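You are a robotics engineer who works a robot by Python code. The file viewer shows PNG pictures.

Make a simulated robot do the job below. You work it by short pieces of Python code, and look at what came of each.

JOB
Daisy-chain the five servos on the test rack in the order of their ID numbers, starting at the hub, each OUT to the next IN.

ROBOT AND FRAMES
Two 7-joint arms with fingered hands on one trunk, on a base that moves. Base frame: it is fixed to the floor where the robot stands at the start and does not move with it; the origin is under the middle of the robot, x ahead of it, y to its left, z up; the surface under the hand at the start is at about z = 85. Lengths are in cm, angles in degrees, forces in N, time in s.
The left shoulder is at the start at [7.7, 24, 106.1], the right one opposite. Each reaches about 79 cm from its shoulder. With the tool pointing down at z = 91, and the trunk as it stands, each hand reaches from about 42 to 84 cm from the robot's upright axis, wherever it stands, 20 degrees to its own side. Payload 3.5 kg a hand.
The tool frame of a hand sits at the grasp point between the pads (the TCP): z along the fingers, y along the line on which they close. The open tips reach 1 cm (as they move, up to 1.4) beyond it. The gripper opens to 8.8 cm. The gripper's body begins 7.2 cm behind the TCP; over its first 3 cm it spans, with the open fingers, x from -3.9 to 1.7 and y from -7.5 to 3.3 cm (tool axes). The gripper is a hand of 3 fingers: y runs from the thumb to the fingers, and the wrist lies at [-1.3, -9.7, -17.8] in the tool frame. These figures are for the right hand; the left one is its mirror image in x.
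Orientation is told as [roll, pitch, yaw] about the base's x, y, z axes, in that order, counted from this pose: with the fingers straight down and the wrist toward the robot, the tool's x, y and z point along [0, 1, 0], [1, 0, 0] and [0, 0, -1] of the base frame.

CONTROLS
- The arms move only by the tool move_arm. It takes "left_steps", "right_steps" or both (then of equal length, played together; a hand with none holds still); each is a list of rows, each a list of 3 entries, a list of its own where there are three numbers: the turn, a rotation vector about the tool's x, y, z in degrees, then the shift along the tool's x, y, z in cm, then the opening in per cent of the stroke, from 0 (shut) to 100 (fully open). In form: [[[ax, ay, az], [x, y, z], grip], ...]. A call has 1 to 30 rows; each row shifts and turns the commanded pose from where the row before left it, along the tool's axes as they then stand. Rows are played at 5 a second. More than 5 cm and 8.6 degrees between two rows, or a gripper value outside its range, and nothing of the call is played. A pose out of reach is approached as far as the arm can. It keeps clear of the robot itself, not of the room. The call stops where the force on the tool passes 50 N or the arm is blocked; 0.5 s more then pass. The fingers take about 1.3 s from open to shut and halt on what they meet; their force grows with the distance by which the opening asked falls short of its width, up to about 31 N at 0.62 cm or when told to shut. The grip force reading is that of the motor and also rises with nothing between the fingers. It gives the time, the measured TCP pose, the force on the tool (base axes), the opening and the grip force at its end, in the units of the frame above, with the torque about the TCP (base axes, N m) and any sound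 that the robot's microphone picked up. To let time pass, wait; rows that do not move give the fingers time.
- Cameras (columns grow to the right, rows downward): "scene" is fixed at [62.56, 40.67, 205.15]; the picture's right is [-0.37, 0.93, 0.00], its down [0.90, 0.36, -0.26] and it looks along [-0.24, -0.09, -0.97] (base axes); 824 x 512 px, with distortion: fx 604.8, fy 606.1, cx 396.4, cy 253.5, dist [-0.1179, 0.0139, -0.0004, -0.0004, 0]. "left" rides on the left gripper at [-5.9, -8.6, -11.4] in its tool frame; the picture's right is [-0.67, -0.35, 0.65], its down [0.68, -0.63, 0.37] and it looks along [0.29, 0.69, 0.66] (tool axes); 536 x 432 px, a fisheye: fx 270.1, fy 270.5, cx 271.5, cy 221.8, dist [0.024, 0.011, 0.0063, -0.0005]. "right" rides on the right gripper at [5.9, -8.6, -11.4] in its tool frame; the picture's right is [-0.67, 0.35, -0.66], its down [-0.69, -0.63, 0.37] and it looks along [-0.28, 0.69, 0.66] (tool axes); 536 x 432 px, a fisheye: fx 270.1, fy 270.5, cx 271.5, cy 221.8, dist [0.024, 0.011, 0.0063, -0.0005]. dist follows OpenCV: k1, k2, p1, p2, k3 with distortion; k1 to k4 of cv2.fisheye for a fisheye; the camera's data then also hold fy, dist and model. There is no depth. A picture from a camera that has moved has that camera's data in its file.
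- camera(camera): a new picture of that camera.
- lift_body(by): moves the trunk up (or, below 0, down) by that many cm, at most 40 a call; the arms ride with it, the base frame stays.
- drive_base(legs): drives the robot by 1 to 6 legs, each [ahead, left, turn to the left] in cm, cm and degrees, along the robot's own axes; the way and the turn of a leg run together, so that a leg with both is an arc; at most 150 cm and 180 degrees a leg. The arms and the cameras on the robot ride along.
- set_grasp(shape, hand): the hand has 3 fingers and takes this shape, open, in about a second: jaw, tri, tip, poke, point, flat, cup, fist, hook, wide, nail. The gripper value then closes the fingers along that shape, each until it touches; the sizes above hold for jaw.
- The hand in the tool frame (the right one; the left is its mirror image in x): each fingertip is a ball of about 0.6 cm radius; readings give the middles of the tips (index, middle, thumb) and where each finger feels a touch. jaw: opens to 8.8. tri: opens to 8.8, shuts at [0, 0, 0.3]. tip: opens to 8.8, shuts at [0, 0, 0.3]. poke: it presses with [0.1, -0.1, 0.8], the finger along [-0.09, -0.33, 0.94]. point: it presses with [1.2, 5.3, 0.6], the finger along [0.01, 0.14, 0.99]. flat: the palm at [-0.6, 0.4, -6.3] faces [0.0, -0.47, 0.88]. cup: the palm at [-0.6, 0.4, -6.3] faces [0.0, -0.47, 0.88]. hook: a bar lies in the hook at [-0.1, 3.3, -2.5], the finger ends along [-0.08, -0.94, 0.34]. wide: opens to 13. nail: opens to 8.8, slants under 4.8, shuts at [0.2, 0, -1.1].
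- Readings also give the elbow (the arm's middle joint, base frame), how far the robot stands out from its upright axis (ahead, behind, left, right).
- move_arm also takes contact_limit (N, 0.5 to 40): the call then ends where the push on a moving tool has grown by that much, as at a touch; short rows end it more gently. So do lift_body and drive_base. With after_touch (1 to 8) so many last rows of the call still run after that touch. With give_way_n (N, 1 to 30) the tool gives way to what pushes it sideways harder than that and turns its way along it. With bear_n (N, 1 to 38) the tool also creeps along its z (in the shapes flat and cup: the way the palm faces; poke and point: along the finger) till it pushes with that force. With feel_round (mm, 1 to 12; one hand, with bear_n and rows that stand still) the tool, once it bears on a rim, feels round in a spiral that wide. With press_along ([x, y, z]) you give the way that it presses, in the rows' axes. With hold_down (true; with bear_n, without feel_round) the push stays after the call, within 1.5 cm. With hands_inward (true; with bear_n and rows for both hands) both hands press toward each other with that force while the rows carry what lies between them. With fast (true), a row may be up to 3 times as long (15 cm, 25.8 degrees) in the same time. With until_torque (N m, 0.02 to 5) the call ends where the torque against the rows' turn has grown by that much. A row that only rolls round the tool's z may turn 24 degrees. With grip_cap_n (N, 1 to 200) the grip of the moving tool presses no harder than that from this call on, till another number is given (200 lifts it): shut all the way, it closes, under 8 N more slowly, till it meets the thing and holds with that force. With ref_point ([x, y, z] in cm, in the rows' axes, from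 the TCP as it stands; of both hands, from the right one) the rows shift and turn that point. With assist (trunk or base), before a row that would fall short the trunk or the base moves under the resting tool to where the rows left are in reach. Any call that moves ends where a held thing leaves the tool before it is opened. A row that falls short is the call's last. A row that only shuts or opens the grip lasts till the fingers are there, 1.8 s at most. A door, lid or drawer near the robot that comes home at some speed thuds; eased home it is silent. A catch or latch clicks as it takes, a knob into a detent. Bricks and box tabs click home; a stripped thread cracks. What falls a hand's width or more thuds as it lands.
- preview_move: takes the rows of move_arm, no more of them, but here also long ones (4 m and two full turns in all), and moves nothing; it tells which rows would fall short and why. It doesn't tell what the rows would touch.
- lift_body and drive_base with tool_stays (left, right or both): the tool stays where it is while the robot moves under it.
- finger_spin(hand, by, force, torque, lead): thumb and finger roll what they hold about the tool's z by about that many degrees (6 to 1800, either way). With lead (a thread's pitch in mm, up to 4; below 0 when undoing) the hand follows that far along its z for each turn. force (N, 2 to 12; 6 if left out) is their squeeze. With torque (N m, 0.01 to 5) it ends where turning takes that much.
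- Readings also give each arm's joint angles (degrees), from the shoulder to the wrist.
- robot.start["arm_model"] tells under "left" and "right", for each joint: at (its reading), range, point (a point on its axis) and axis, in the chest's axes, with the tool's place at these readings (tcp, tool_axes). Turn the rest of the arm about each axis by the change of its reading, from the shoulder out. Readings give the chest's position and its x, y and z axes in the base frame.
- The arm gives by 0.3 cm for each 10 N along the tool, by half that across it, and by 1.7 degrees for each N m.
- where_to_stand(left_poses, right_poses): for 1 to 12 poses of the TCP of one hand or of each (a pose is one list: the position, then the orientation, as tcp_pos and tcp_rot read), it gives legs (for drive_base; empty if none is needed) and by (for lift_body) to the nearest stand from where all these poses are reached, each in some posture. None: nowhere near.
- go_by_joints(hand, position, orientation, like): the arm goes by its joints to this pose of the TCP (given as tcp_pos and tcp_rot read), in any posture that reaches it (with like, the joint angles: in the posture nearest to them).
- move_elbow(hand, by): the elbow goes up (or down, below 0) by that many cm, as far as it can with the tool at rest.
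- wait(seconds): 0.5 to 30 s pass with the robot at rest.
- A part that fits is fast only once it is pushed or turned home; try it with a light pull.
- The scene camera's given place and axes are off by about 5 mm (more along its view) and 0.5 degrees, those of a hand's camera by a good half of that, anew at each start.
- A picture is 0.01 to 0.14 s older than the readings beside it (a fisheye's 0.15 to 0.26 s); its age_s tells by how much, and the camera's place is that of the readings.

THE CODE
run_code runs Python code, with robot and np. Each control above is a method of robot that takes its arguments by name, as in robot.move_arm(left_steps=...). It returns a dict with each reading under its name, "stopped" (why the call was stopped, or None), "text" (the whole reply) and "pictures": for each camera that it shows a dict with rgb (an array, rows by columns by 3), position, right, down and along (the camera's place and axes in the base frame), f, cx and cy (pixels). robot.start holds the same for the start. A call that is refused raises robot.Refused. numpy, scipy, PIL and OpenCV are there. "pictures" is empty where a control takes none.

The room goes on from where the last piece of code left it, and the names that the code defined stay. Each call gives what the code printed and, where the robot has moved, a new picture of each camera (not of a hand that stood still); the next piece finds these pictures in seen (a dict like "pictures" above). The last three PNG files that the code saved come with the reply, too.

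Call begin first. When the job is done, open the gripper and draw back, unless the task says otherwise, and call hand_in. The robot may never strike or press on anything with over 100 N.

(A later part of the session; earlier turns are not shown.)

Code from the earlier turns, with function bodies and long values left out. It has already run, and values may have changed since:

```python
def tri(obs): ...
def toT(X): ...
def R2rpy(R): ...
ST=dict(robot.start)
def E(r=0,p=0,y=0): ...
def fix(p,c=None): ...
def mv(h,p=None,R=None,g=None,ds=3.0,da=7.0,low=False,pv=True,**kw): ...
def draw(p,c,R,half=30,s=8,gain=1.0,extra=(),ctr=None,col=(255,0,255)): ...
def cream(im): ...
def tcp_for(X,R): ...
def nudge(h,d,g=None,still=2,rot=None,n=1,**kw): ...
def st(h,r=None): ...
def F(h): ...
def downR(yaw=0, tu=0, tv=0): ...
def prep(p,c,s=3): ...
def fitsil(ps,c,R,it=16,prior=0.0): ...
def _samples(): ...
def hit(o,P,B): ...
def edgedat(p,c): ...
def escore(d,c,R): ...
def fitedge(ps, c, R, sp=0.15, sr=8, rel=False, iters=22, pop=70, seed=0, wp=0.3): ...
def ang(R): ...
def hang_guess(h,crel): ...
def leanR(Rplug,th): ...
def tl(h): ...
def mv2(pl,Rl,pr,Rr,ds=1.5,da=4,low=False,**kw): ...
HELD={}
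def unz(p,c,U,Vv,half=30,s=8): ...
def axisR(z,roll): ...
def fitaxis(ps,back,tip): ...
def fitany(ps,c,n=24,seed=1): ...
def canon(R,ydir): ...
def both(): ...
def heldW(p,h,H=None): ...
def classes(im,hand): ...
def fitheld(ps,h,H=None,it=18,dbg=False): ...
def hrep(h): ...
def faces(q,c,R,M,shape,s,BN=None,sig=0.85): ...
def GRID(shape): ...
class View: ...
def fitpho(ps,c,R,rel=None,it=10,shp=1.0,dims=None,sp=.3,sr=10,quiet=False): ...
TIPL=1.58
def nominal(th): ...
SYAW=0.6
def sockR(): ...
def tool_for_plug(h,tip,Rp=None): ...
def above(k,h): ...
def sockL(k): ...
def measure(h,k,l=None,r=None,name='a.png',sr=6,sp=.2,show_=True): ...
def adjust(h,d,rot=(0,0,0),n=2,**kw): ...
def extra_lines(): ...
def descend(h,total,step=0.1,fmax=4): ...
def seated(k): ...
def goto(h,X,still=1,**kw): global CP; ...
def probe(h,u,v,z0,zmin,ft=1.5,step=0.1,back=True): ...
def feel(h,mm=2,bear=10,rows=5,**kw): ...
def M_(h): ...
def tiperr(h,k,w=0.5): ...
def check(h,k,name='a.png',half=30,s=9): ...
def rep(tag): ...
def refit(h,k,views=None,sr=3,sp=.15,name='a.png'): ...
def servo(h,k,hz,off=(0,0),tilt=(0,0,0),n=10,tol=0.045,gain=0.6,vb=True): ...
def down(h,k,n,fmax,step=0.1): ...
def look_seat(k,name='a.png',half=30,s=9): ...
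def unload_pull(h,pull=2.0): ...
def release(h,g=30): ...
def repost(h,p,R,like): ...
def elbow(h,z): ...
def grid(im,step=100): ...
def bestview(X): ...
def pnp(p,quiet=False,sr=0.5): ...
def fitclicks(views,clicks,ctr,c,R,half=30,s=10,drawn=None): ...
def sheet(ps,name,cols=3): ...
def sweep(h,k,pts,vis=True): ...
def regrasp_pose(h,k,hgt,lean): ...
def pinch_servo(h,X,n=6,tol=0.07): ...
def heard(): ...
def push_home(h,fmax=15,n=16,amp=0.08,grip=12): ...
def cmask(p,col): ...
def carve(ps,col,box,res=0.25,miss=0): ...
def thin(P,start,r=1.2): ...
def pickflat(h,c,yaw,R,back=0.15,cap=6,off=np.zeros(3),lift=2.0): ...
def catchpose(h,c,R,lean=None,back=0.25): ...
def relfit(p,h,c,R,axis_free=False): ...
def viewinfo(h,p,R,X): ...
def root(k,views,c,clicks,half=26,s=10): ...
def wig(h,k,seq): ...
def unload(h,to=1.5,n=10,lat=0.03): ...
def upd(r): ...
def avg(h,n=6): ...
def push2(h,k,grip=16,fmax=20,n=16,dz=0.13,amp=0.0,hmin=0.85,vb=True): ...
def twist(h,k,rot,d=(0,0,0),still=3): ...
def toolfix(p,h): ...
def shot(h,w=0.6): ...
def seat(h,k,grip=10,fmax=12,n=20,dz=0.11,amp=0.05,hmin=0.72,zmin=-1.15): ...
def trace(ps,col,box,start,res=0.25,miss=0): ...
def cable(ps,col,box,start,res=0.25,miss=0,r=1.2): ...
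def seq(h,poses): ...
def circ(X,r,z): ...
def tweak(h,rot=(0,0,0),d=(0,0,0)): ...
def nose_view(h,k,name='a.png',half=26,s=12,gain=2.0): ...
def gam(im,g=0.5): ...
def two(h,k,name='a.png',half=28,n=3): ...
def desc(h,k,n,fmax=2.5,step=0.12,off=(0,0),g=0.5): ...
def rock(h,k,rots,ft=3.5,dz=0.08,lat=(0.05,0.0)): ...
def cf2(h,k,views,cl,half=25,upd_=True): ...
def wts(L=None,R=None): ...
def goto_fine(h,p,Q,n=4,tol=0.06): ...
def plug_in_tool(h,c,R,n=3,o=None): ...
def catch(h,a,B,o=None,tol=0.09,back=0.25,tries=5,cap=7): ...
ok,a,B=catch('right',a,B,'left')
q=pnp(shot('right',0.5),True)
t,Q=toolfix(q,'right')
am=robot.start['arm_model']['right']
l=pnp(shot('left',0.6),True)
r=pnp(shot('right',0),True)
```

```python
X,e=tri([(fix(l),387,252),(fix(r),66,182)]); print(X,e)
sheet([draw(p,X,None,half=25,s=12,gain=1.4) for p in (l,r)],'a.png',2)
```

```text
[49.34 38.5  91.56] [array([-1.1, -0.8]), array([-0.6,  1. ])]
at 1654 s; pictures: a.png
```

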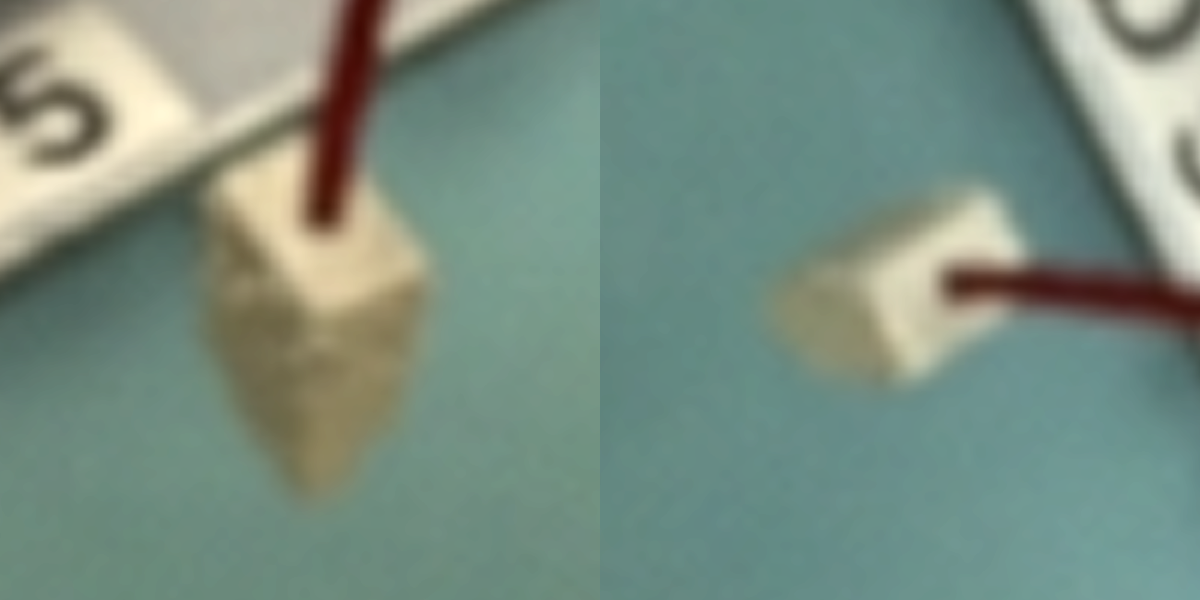

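```python
cA,RA=fitclicks([l,r],[{'E':(322,222),'A':(208,190),'B':(320,315),'C':(428,268),'D':(315,135)},{'E':(955,285),'A':(985,190),'D':(1030,270),'C':(905,380),'B':(858,280)}],X,X,downR(0),half=25,s=12)
print(cA,ang(RA))
c2,R2=fitpho([l,r],cA,RA,shp=0.5,sp=.15,sr=6,it=12,quiet=True); print(c2,ang(R2))
p_,Q_=catchpose('left',c2,R2); print(p_,R2rpy(Q_))
pre=p_+2.5*R2[:,0]
mv('left',pre,Q_,ds=1)
upd(robot.wait(seconds=2))
l2=pnp(shot('left',0.6),True); r2=pnp(shot('right',0),True)
c3,R3=fitpho([l,r2,l2],c2,R2,shp=0.5,sp=.3,sr=6,it=14,quiet=False); print(c3,ang(R3))
sheet([draw(p,c3,R3,half=30,s=9,gain=1.3) for p in (l,r2,l2)],'a.png',3)
```

```text
click res [-0.4  0.1  0.1 -0.5  0.3  0.2 -0.1 -0.3 -0.4 -0.  -0.8 -0.2 -0.   0.2 -0.1  1.1  0.1 -0.4  0.1  0.2]
[49.03 38.82 92.07] [ 0.57  6.59 -2.43]
[49.09 38.83 92.17] [-2.07  0.54 -2.17]
[49.19 39.13 92.65] [-32.07   0.54  -2.17]
shifts [-0.6  0.3  0.6 -0.   0.4  0.1] 
[48.96 38.92 92.47] [-2.48 -1.04 -2.35]
at 1658 s; pictures: scene, left, a.png
```

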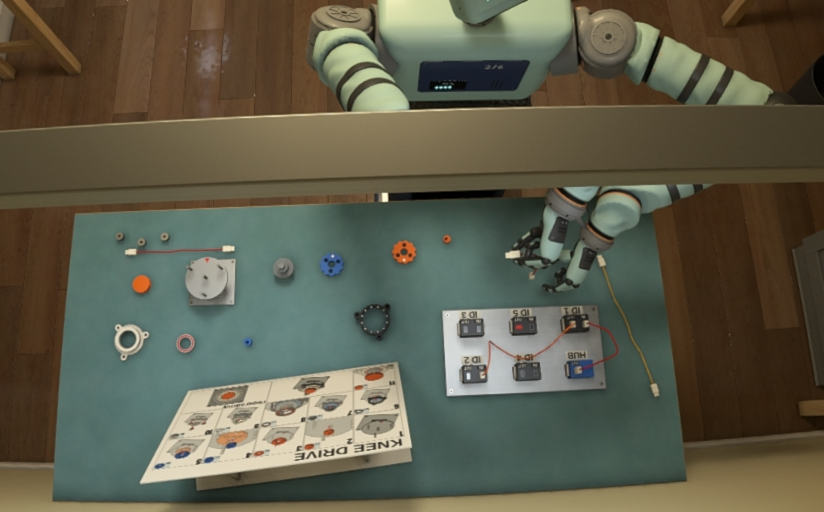

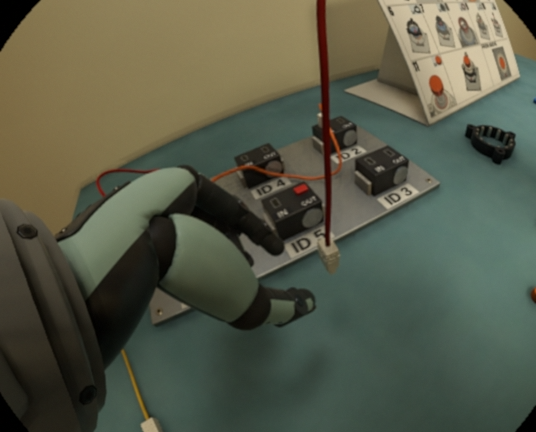

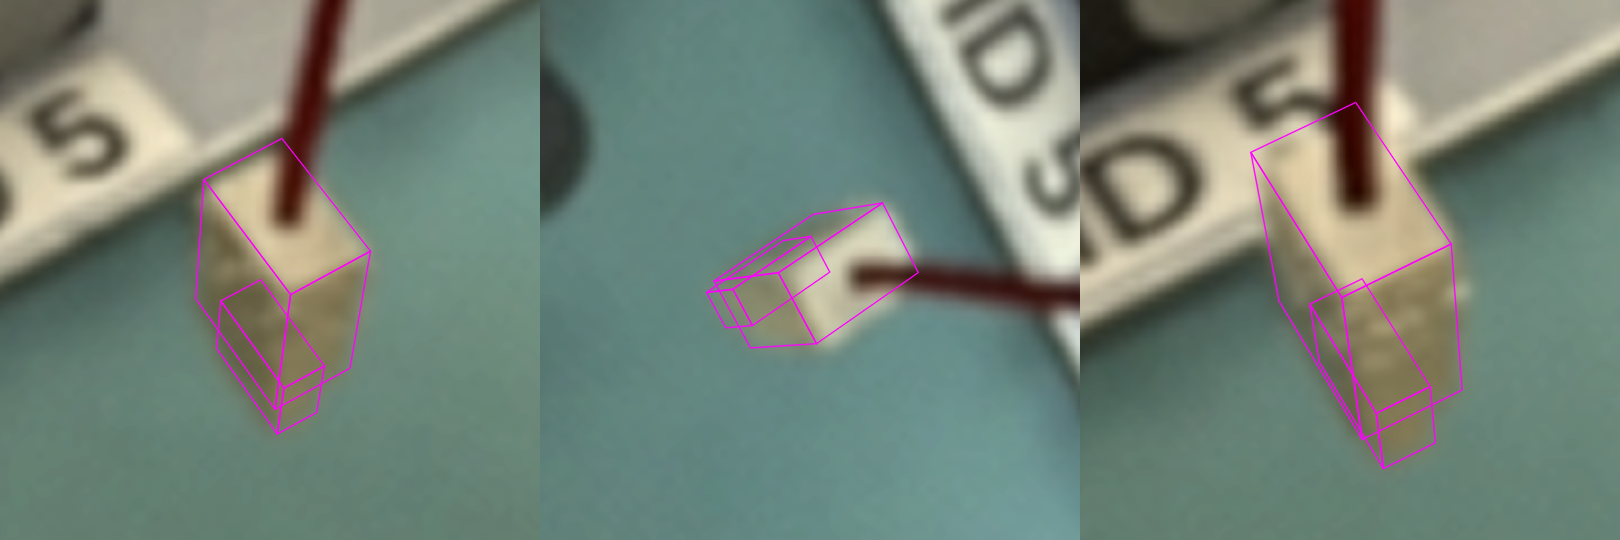

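```python
p_,Q_=catchpose('left',c3,R3)
mv('left',p_,Q_,ds=0.6)
goto_fine('left',p_,Q_,n=2,tol=0.08)
upd(robot.wait(seconds=1.5))
ok,a,B=catch('left',c3,R3,'right')
l3=pnp(shot('left',0.6),True); r3=shot('right',0)
sheet([draw(p,a,B,half=40,s=7,gain=1.3) for p in (l3,r3)],'a.png',2)
```

```text
err [-0.06  0.05  0.08]
pinch in plug [ 0.16 -0.03 -0.44] [ 1.61  4.   -3.75]
pinch in plug [ 0.23 -0.04 -0.41] [ 0.79  3.81 -3.23]
pinch in plug [ 0.02  0.2  -0.17] [ 1.56  5.69 -3.94]
pinch in plug [ 0.1   0.13 -0.26] [ 1.79  5.57 -3.94]
[49.09 39.1  92.71] [-32.8  -1.   -2.8] F [-0.02  0.1   0.06] open 0.88 g 7.1 tips [-0.15  0.85  0.21  0.06 -1.14  0.22] ['left_touch: [[-0.1, 0.59, 0.3], -, [-0.15, -0.64, 0.19]]', 'right_touch: [[0.14, 0.59, 0.27], -, [0.08, -0.6, 0.18]]']
at 1667 s; pictures: scene, left, a.png
```

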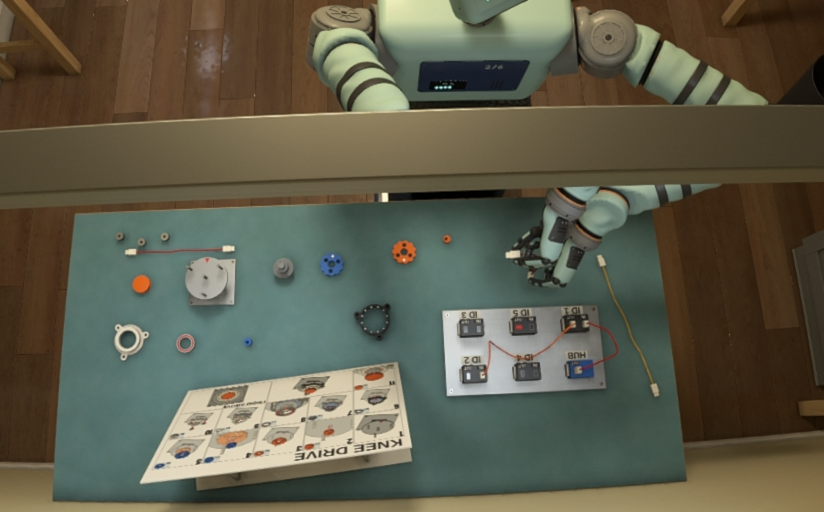

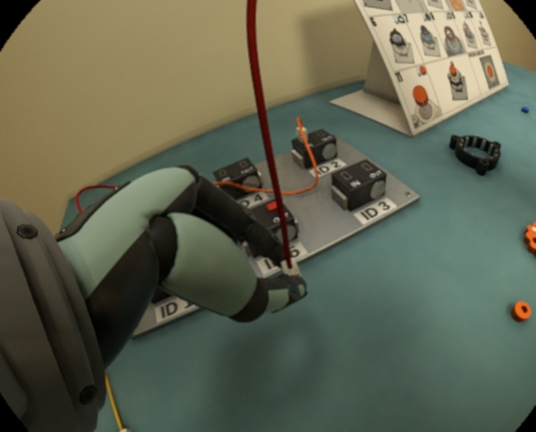

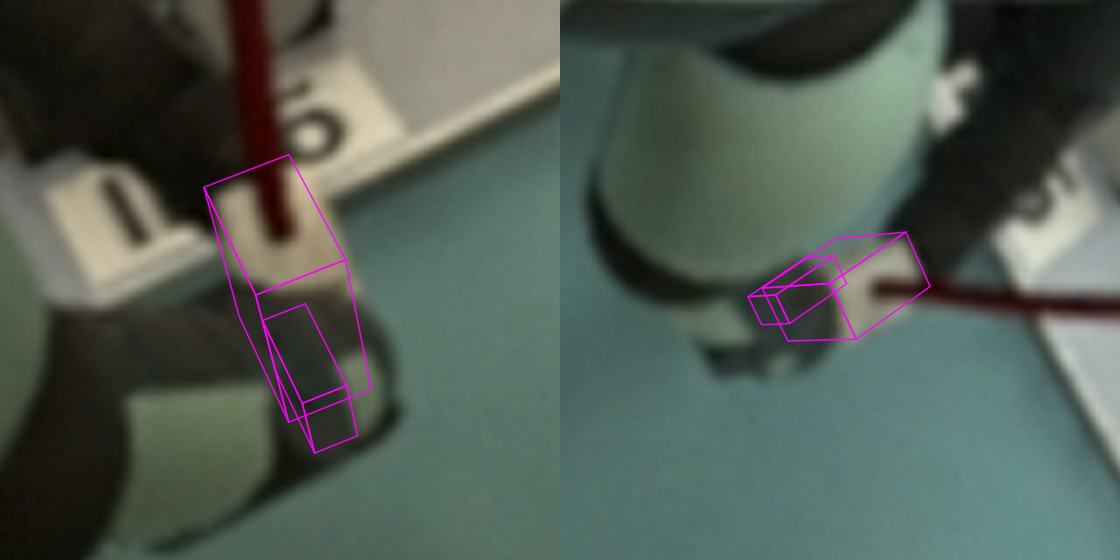

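```python
q=pnp(shot('left',0.5),True); t,Q=toolfix(q,'left'); HELD['left']=(Q.T@(a+B@[-0.05,-0.05,0]-t),Q.T@B); hrep('left')
mv2([49,42,95],E(-32,0,0),[49,30,104],E(-5,0,0))
mv2([51,39,99],E(-30,0,0),[52,27,99],E(30,0,0))
mv2([60,37,99],E(-25,-10,0),[62,26,99],E(30,0,0))
print(ST['left_joint angles'],ST['right_joint angles'],toT(ST['left_elbow']),toT(ST['right_elbow'])); st('left'); st('right')
for p_,R_ in (([69,35,97],E(0,-40,-5)),([69,35,97],E(-10,-35,-20)),([69,35,97],E(0,-38,-45))): viewinfo('left',p_,R_,above('o2',5))
```

```text
left c [-0.12 -0.3   0.61] nose [ 0.56 -0.11  0.82] wide [0.04 0.99 0.11] tip [ 0.77 -0.48  1.89] tool rpy for plug down [-34.64  -6.42   1.55]
[97.6, 68.9, -92.6, 120.1, 53.4, -50.6, 121.2] [75.1, 44.5, -55.8, 104.5, 71.9, -76.3, 107.9] [ 35.26  70.22 122.07] [ 40.19  -9.89 109.51]
[60.18 37.1  99.  ] [-24.9  -9.7  -0. ] F [0.27 0.86 0.1 ] open 0.89 g 6.7 tips [-0.15  0.85  0.21 -0.22 -1.15  0.23] ['left_touch: [[-0.19, 0.47, 0.26], -, [-0.25, -0.67, 0.17]]', 'right_touch: [[0.01, 0.64, 0.24], -, [-0.05, -0.66, 0.25]]']
[62.02 26.05 99.04] [29.7  0.1 -0.3] F [-0.05  0.13  0.3 ] open 0.74 g 7.2 tips [ 0.11  0.9   0.3  -0.03 -1.11  0.3 ] ['left_touch: [[-0.19, 0.47, 0.26], -, [-0.25, -0.67, 0.17]]', 'right_touch: [[0.01, 0.64, 0.24], -, [-0.05, -0.66, 0.25]]']
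cam [ 54.6  30.3 100.2] dist 15.3 px [441. 204.] exit [-0.49 -0.52  0.7 ]
cam [ 54.5  36.2 102.1] dist 18.8 px [416. 214.] exit [-0.54 -0.24  0.8 ]
cam [ 55.1  40.6 100.7] dist 20.6 px [387. 204.] exit [-0.69 -0.11  0.71]
at 1674 s; pictures: scene, right, left
```

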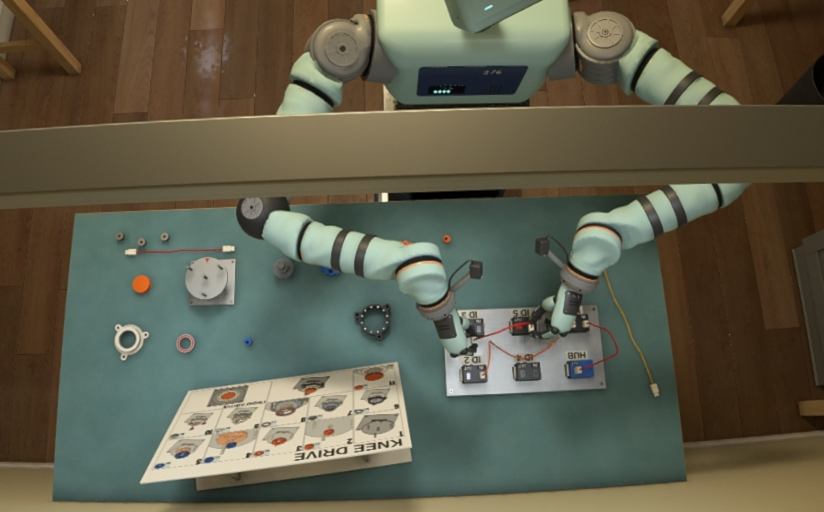

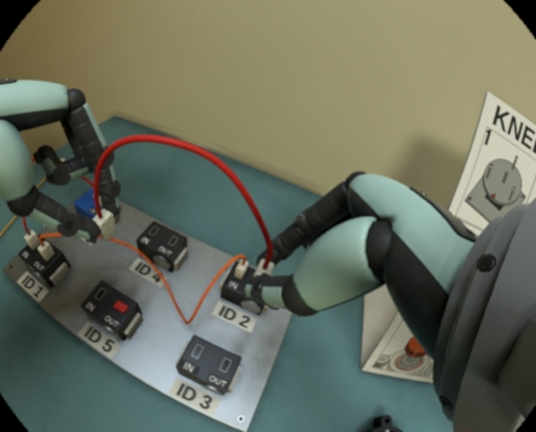

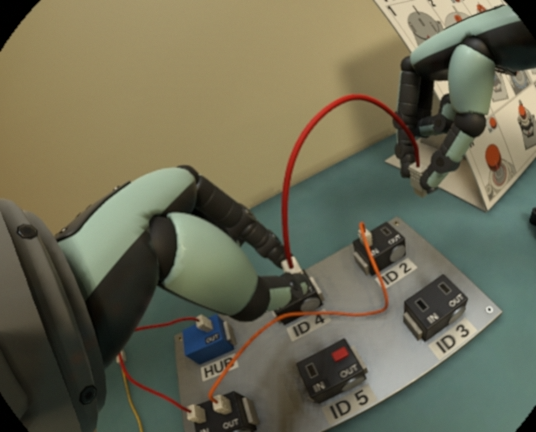

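```python
p_,Q_=tool_for_plug('right',above('o2',2.5)); print(p_,R2rpy(Q_))
mv2([68,35,97],E(-8,-30,-30),p_+[0,-0.3,2],Q_)
mv2([69,34.5,96],E(0,-38,-45),p_,Q_,low=True)
upd(robot.wait(seconds=0.8))
a1=pnp(avg('left',3),True)
mv('left',[69,33.5,95.5],E(0,-40,-8),ds=1.5,da=5)
upd(robot.wait(seconds=0.8))
a2=pnp(avg('left',3),True)
a3=pnp(avg('right',3),True)
t,Q=toolfix(a3,'right'); cg,Rg=t+Q@HELD['right'][0],Q@HELD['right'][1]
print(cg+TIPL*Rg[:,2]-above('o2',0),ang(Rg))
c2,R2=fitpho([a1,a2,a3],cg,Rg,shp=0.15,sp=.2,sr=6,it=14,quiet=True)
print(c2,ang(R2)-[0,0,SYAW], c2+TIPL*R2[:,2]-above('o2',0))
def show3(vs,c,R,ctr,name='a.png',half=30,k=None):
    s=600//(2*half)
    sheet([gam(draw(p,c,R,gain=1.2,half=half,s=s,ctr=ctr,extra=[] if k is None else [sockL(k)]),.8) for p in vs]+[gam(draw(p,c,None,gain=1.3,half=half,s=s,ctr=ctr),.7) for p in vs],name,len(vs))
show3([a1,a2,a3],c2,R2,cg)
```

```text
[67.67 25.9  93.22] [30.44 -2.92  0.39]
[ 0.1  -0.02  2.55] [0.12 0.3  0.54]
[67.88 25.96 92.7 ] [-2.09 -1.95  0.98] [ 0.22 -0.03  2.51]
at 1684 s; pictures: scene, right, left, a.png
```

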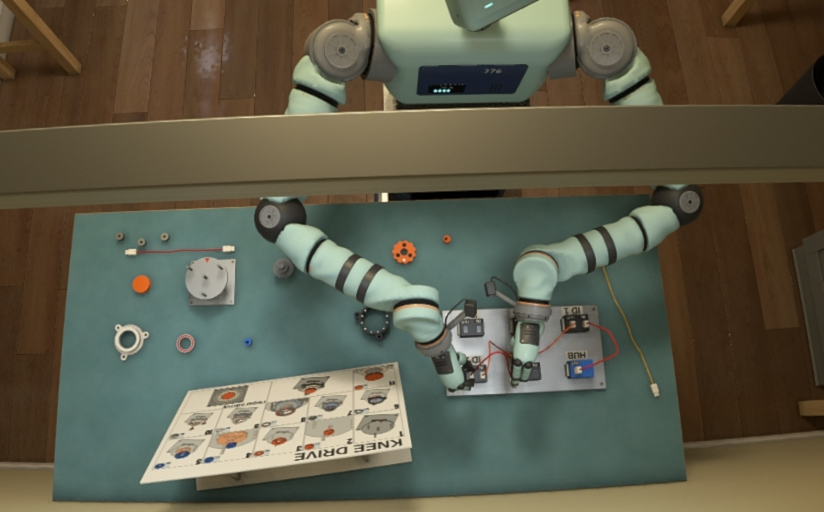

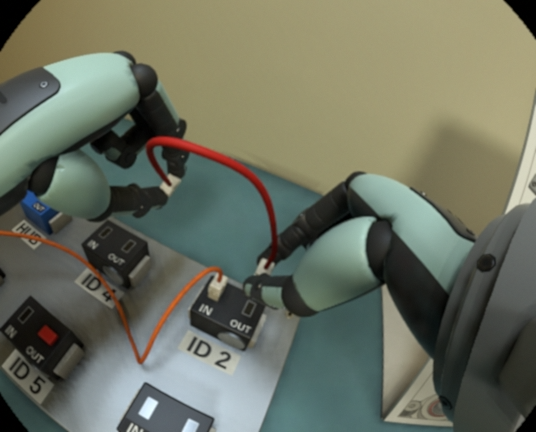

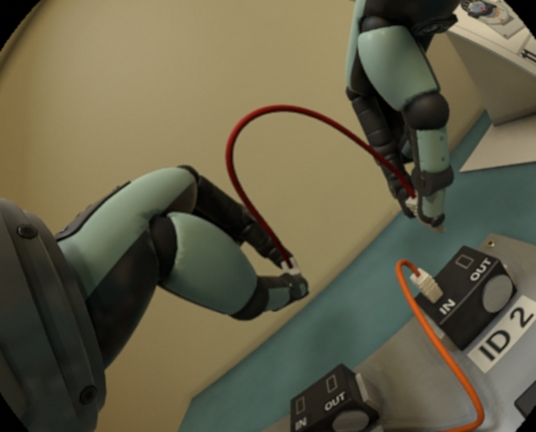

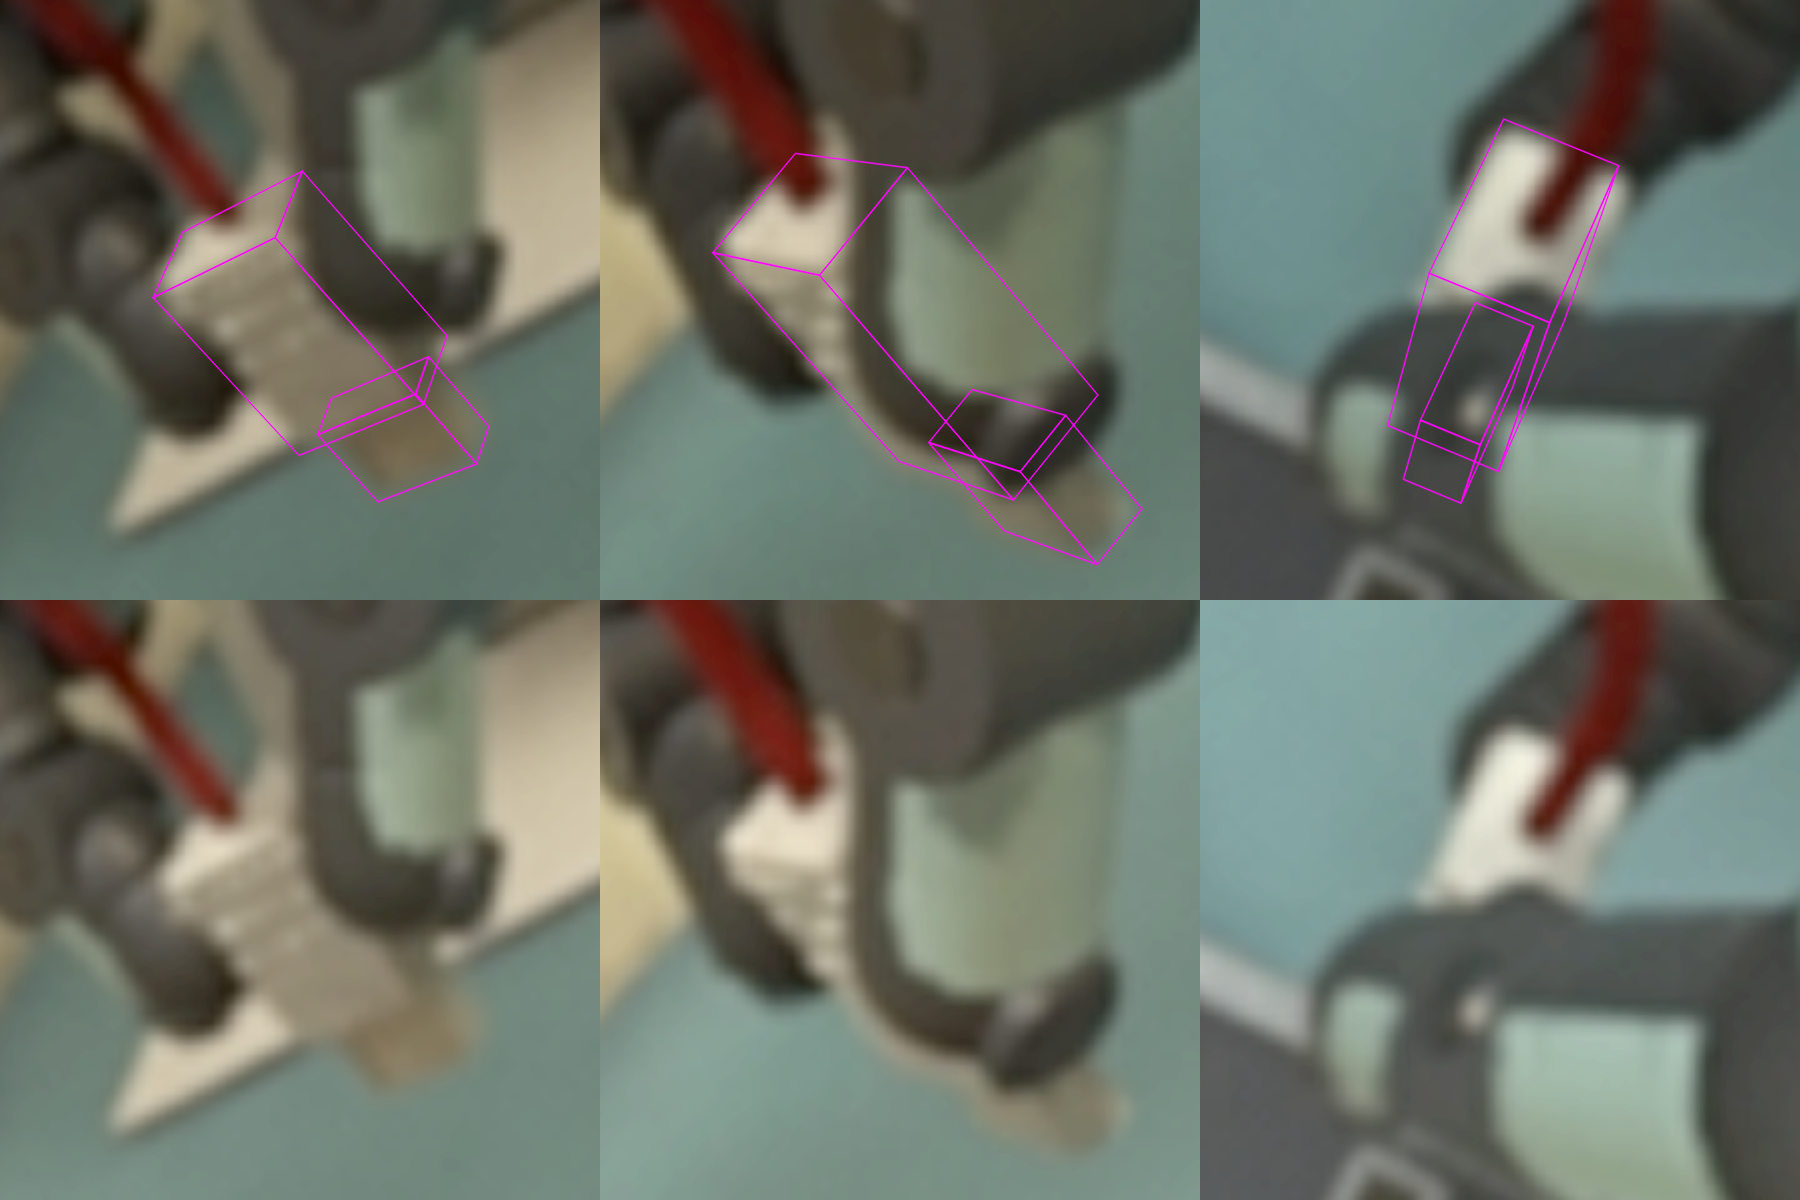

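```python
t,Q=toolfix(a3,'right'); HELD['right']=(Q.T@(c2-t),Q.T@R2); tweak('right',rot=(0,0,1.5),d=(0,0.02,0)); hrep('right')
mv('left',[69,33.5,94.5],E(0,-40,-12),ds=1.5,da=5)
servo('right','o2',1.0,gain=.8,tol=0.1)
servo('right','o2',0.2,gain=.8,tol=0.04)
l,q=two('right','o2',half=25)
```

```text
right c [-0.2   0.07  0.55] nose [-0.54 -0.01  0.84] wide [0.04 1.   0.03] tip [-1.05  0.06  1.87] tool rpy for plug down [32.56 -0.56 -2.78]
err [ 0.22 -0.01  2.52] ang [-2.06 -2.01  2.46] F [-0.89 -0.05 -0.3 ]
err [ 0.02 -0.02  1.2 ] ang [-0.06 -0.05  0.07] F [ 0.27 -0.12  1.7 ]
err [0.01 0.   1.09] ang [-0.05 -0.07  0.06] F [ 0.25  0.33 -0.3 ]
err [ 0.01 -0.    1.09] ang [-0.05 -0.06  0.06] F [ 0.73 -0.32  0.  ]
err [ 0.03 -0.05  0.3 ] ang [-0.06 -0.08  0.06] F [ 0.34  0.29 -0.6 ]
err [-0.04 -0.03  0.23] ang [-0.08 -0.08  0.05] F [-0.62 -0.17 -0.5 ]
tip [-0.04 -0.03  0.23] [-0.08 -0.09  0.04] F [-0.52 -0.43 -0.1 ]
at 1691 s; pictures: scene, right, left, a.png
```

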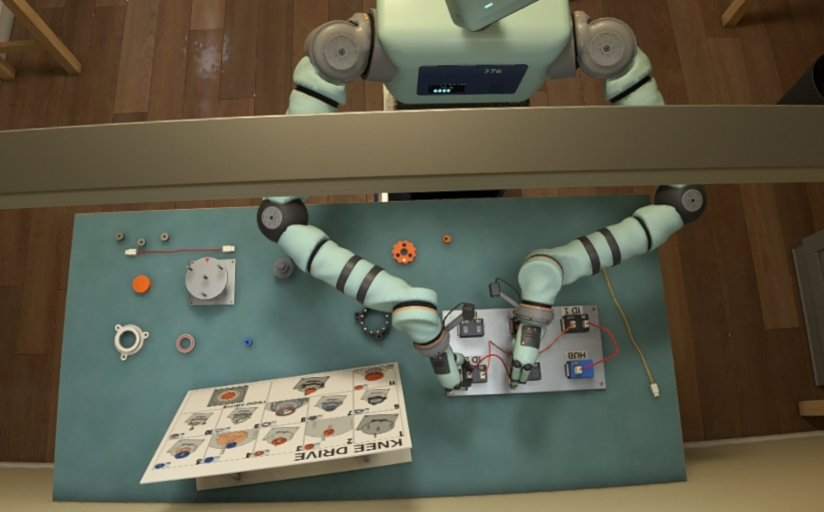

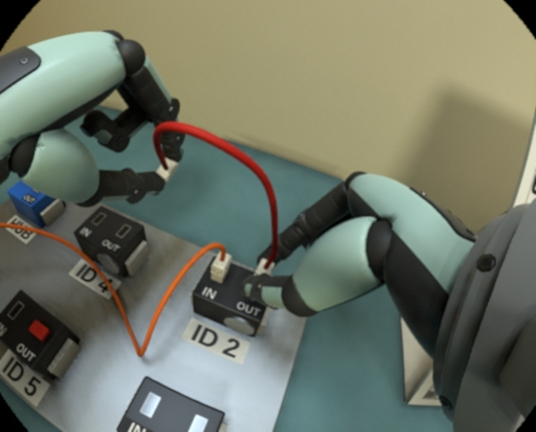

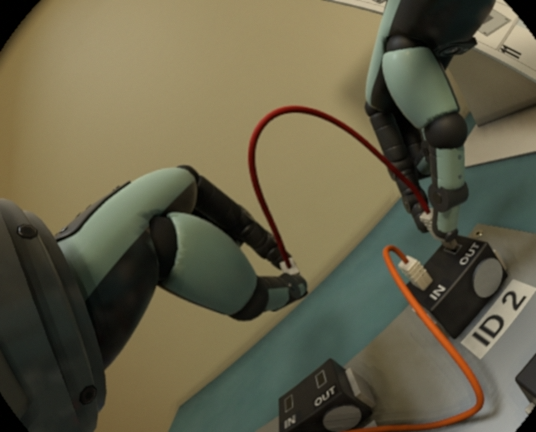

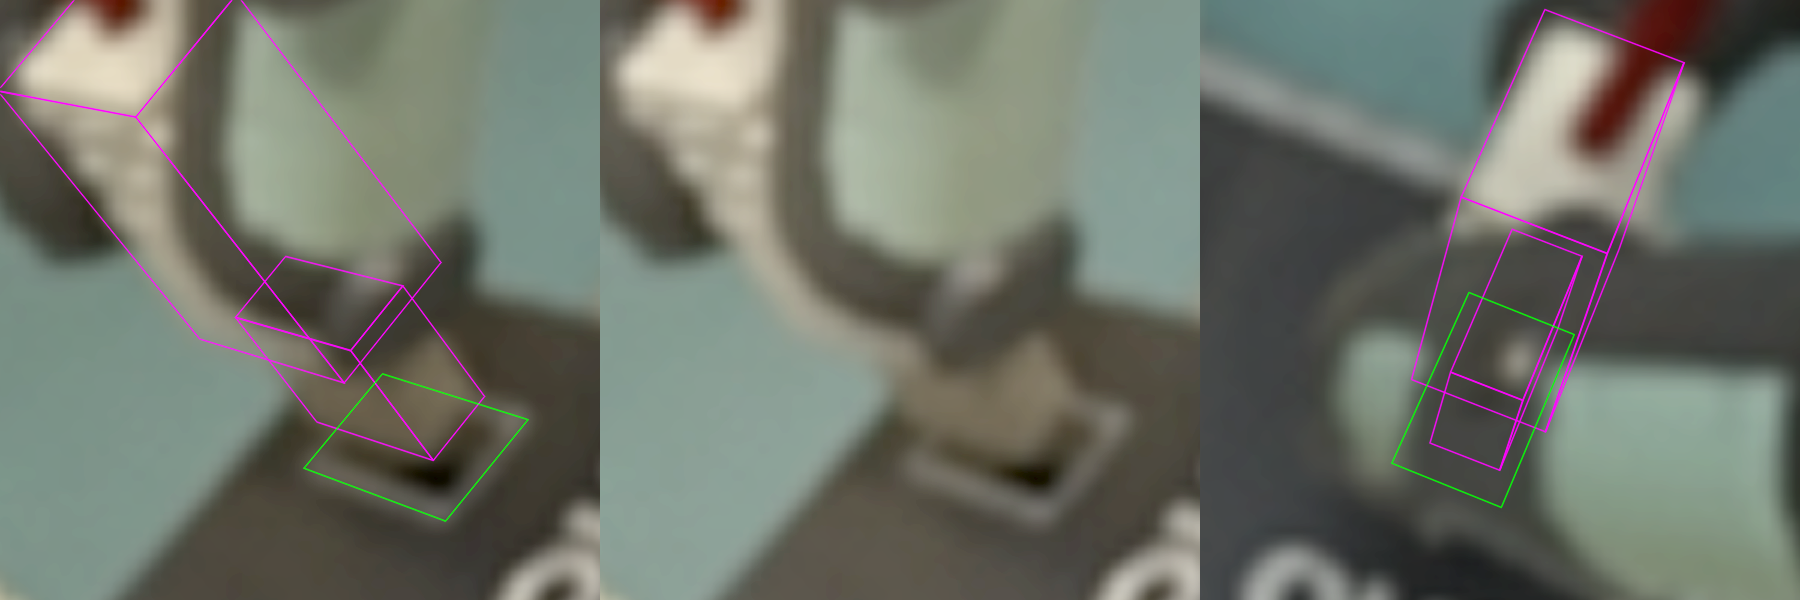

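```python
desc('right','o2',8,fmax=2.8,off=(-0.02,-0.03))
l,q=two('right','o2',half=25)
```

```text
tip [-0.02 -0.02  0.16] F [ 0.45 -0.13 -0.01]
tip [0.02 0.08 0.01] F [-0.02 -0.42  0.43]
tip [-0.03 -0.05 -0.06] F [0.16 0.21 0.76]
tip [-0.01 -0.04 -0.1 ] F [-0.38 -0.34  1.23]
tip [ 0.   -0.04 -0.2 ] F [0.26 0.12 2.4 ]
tip [-0.04 -0.01 -0.26] F [0.35 0.22 3.83]
tip [-0.04 -0.01 -0.26] [-0.03 -0.18  0.04] F [0.88 0.27 3.4 ]
at 1699 s; pictures: scene, right, a.png
```

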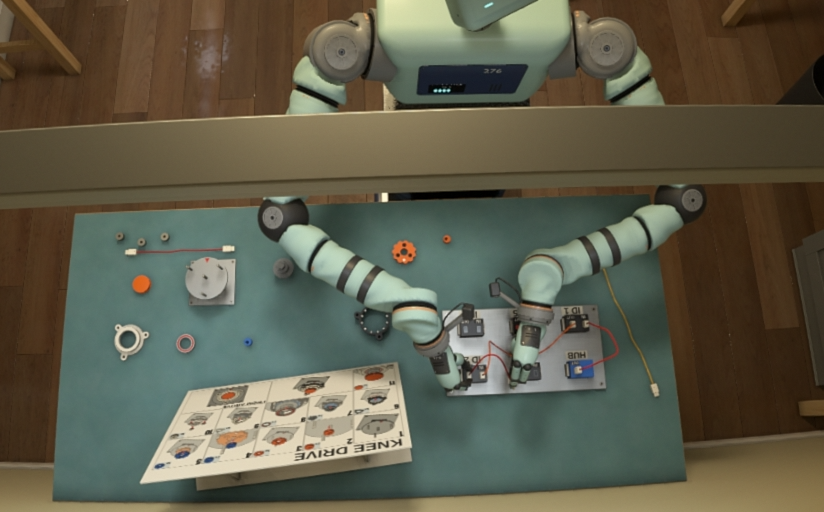

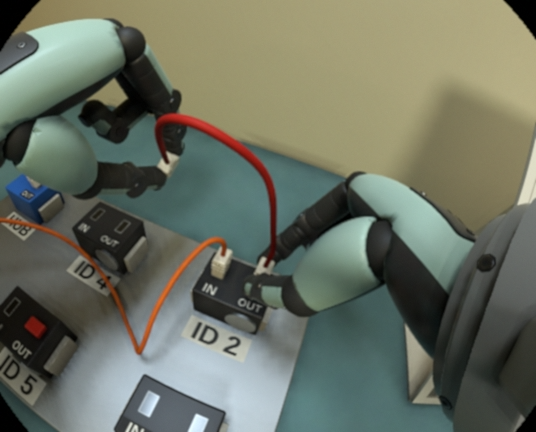

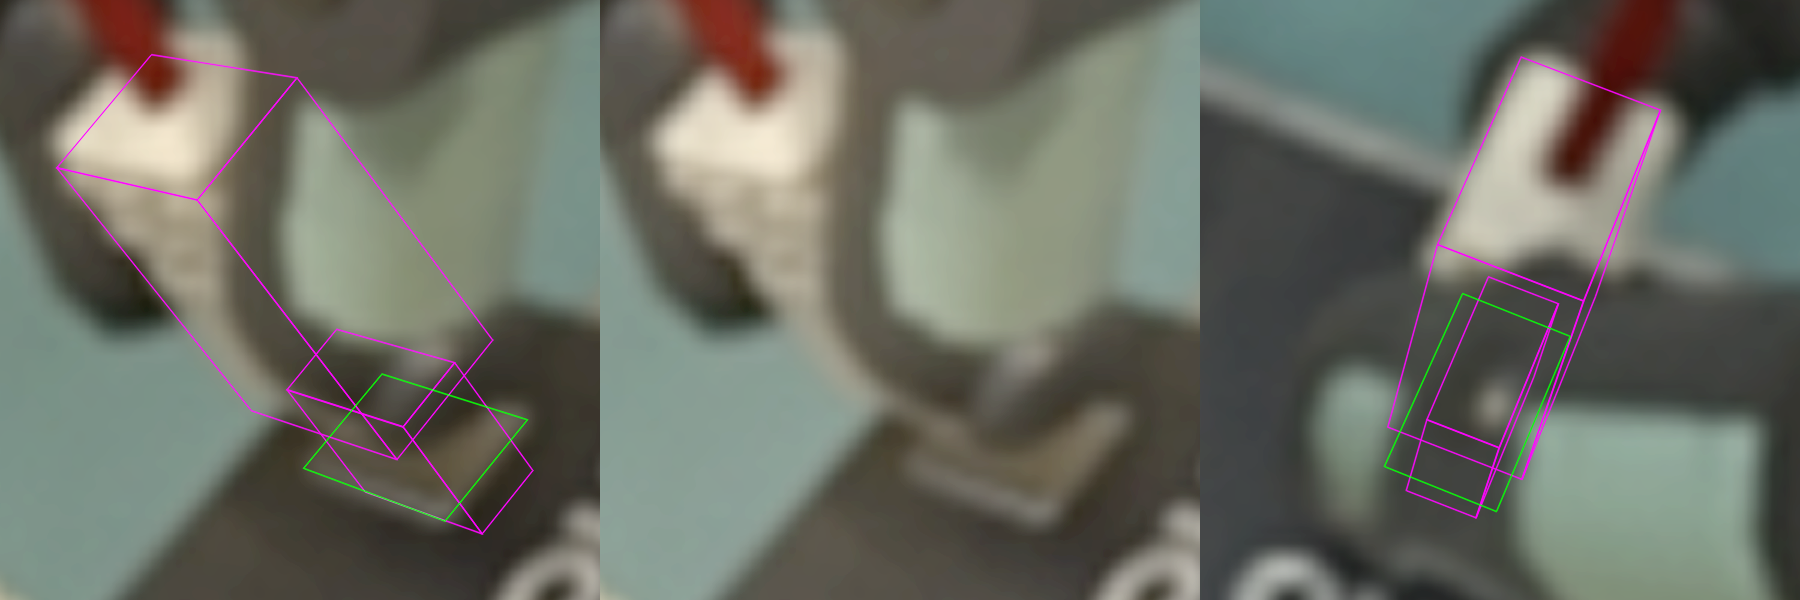

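```python
rock('right','o2',[(0,-1.5,0),(0,0,2),(0,0,-2),(0,0,-2),(0,1.5,2),(0,1.5,0),(0,-1.5,0)],ft=5.5,dz=0.08,lat=(0.05,0.03))
l,q=two('right','o2',half=25)
```

```text
(0, -1.5, 0) tip [-0.03  0.03 -0.28] [ 0.1 -1.5  0. ] F [1.05 0.27 4.14]
(0, 0, 2) tip [ 0.14  0.02 -0.37] [ 0.1 -1.5  2.1] F [ 0.36 -0.05  5.  ]
(0, 0, -2) tip [ 0.08  0.03 -0.4 ] [ 0.2 -1.4  0. ] F [0.64 0.41 5.69]
(0, 0, -2) tip [ 0.1   0.02 -0.46] [-0.1 -1.4 -1.9] F [-0.25  0.15  6.17]
(0, 1.5, 2) tip [ 0.09  0.07 -0.52] [ 0.  -0.3  0.1] F [-0.05  0.79  6.06]
(0, 1.5, 0) tip [ 0.02  0.09 -0.57] [0.1 1.2 0.1] F [0.19 0.22 5.34]
(0, -1.5, 0) tip [-0.01  0.1  -0.59] [0.1 0.1 0.1] F [0.46 0.31 5.8 ]
tip [-0.    0.1  -0.57] [0.08 0.14 0.06] F [0.03 0.31 4.9 ]
at 1708 s; pictures: scene, right, a.png
```

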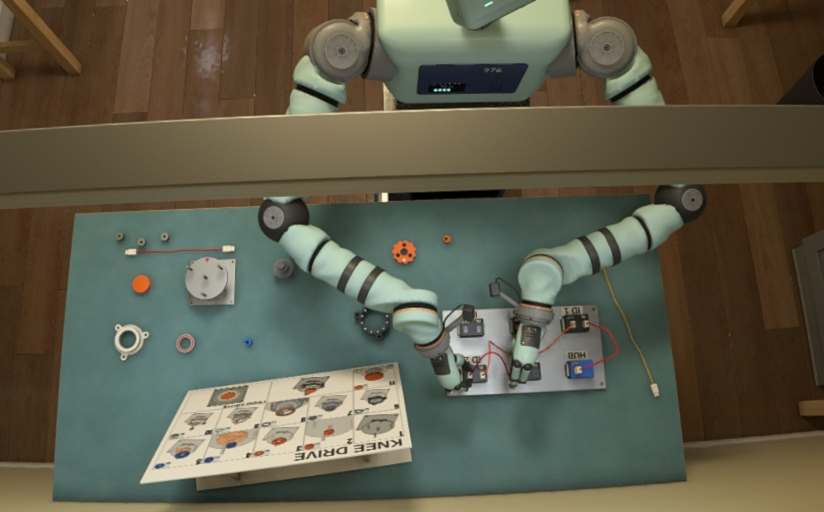

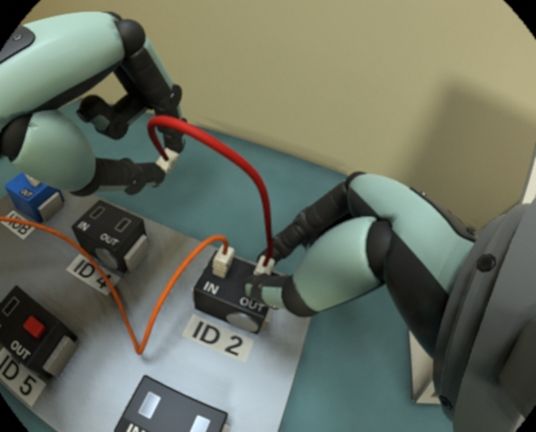

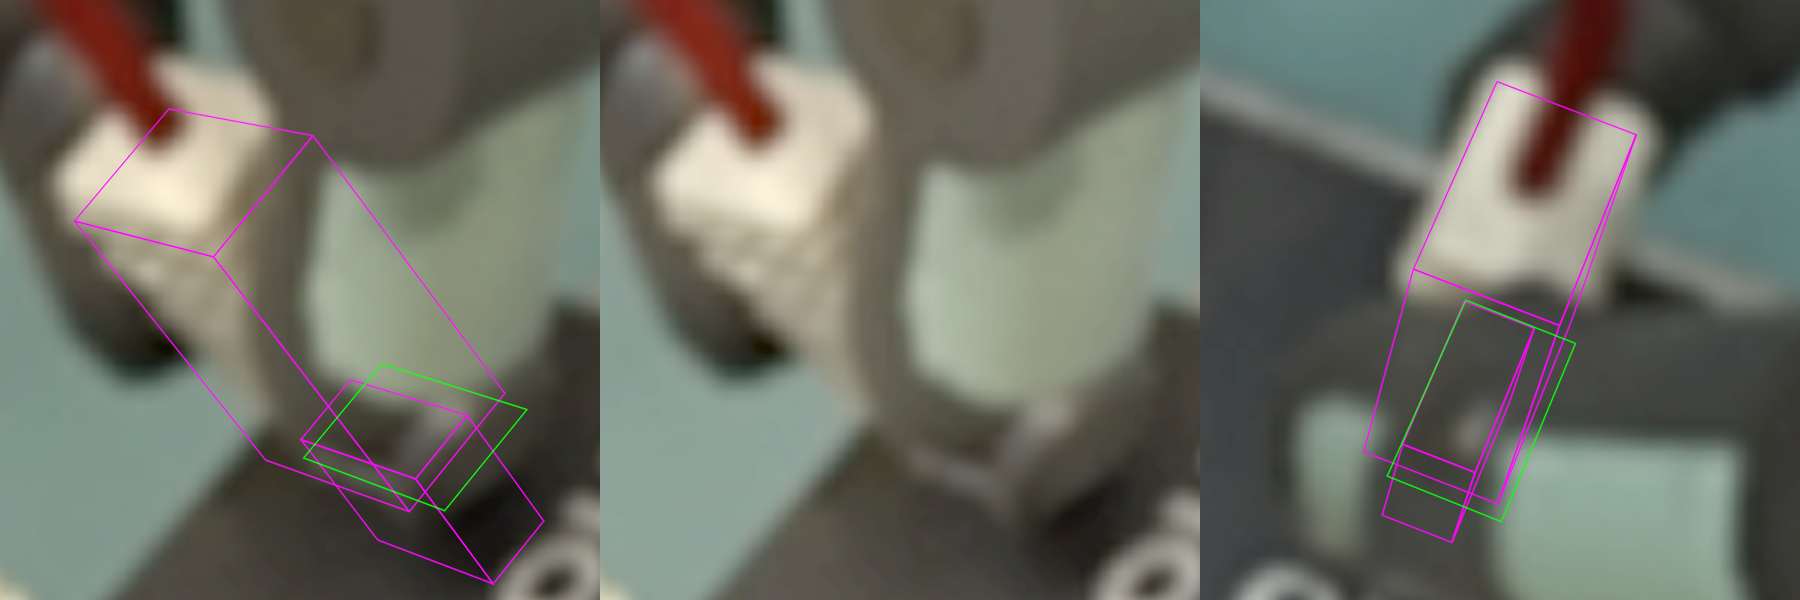

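```python
tweak('right',d=(0,-0.05,0.23))
print(seat('right','o2',grip=10,fmax=11.5,hmin=0.78))
l,q=look_seat('o2',half=28,s=10)
```

```text
0 tip [ 0.01  0.05 -0.36] pinch h 1.23 F [0.34 0.64 6.08] open 0.83
1 tip [ 0.08  0.06 -0.41] pinch h 1.17 F [-0.54  0.21  7.04] open 0.84
2 tip [-0.01  0.08 -0.44] pinch h 1.14 F [1.4  0.13 8.05] open 0.84
3 tip [ 0.07  0.09 -0.51] pinch h 1.07 F [-0.13  0.38  8.84] open 0.82
4 tip [ 0.04  0.07 -0.6 ] pinch h 0.98 F [1.17 0.3  9.49] open 0.92
*** ['heard: snap']
5 tip [ 0.12  0.01 -0.83] pinch h 0.75 F [-0.49  0.62  7.46] open 0.92
True
at 1714 s; pictures: scene, right, a.png
```

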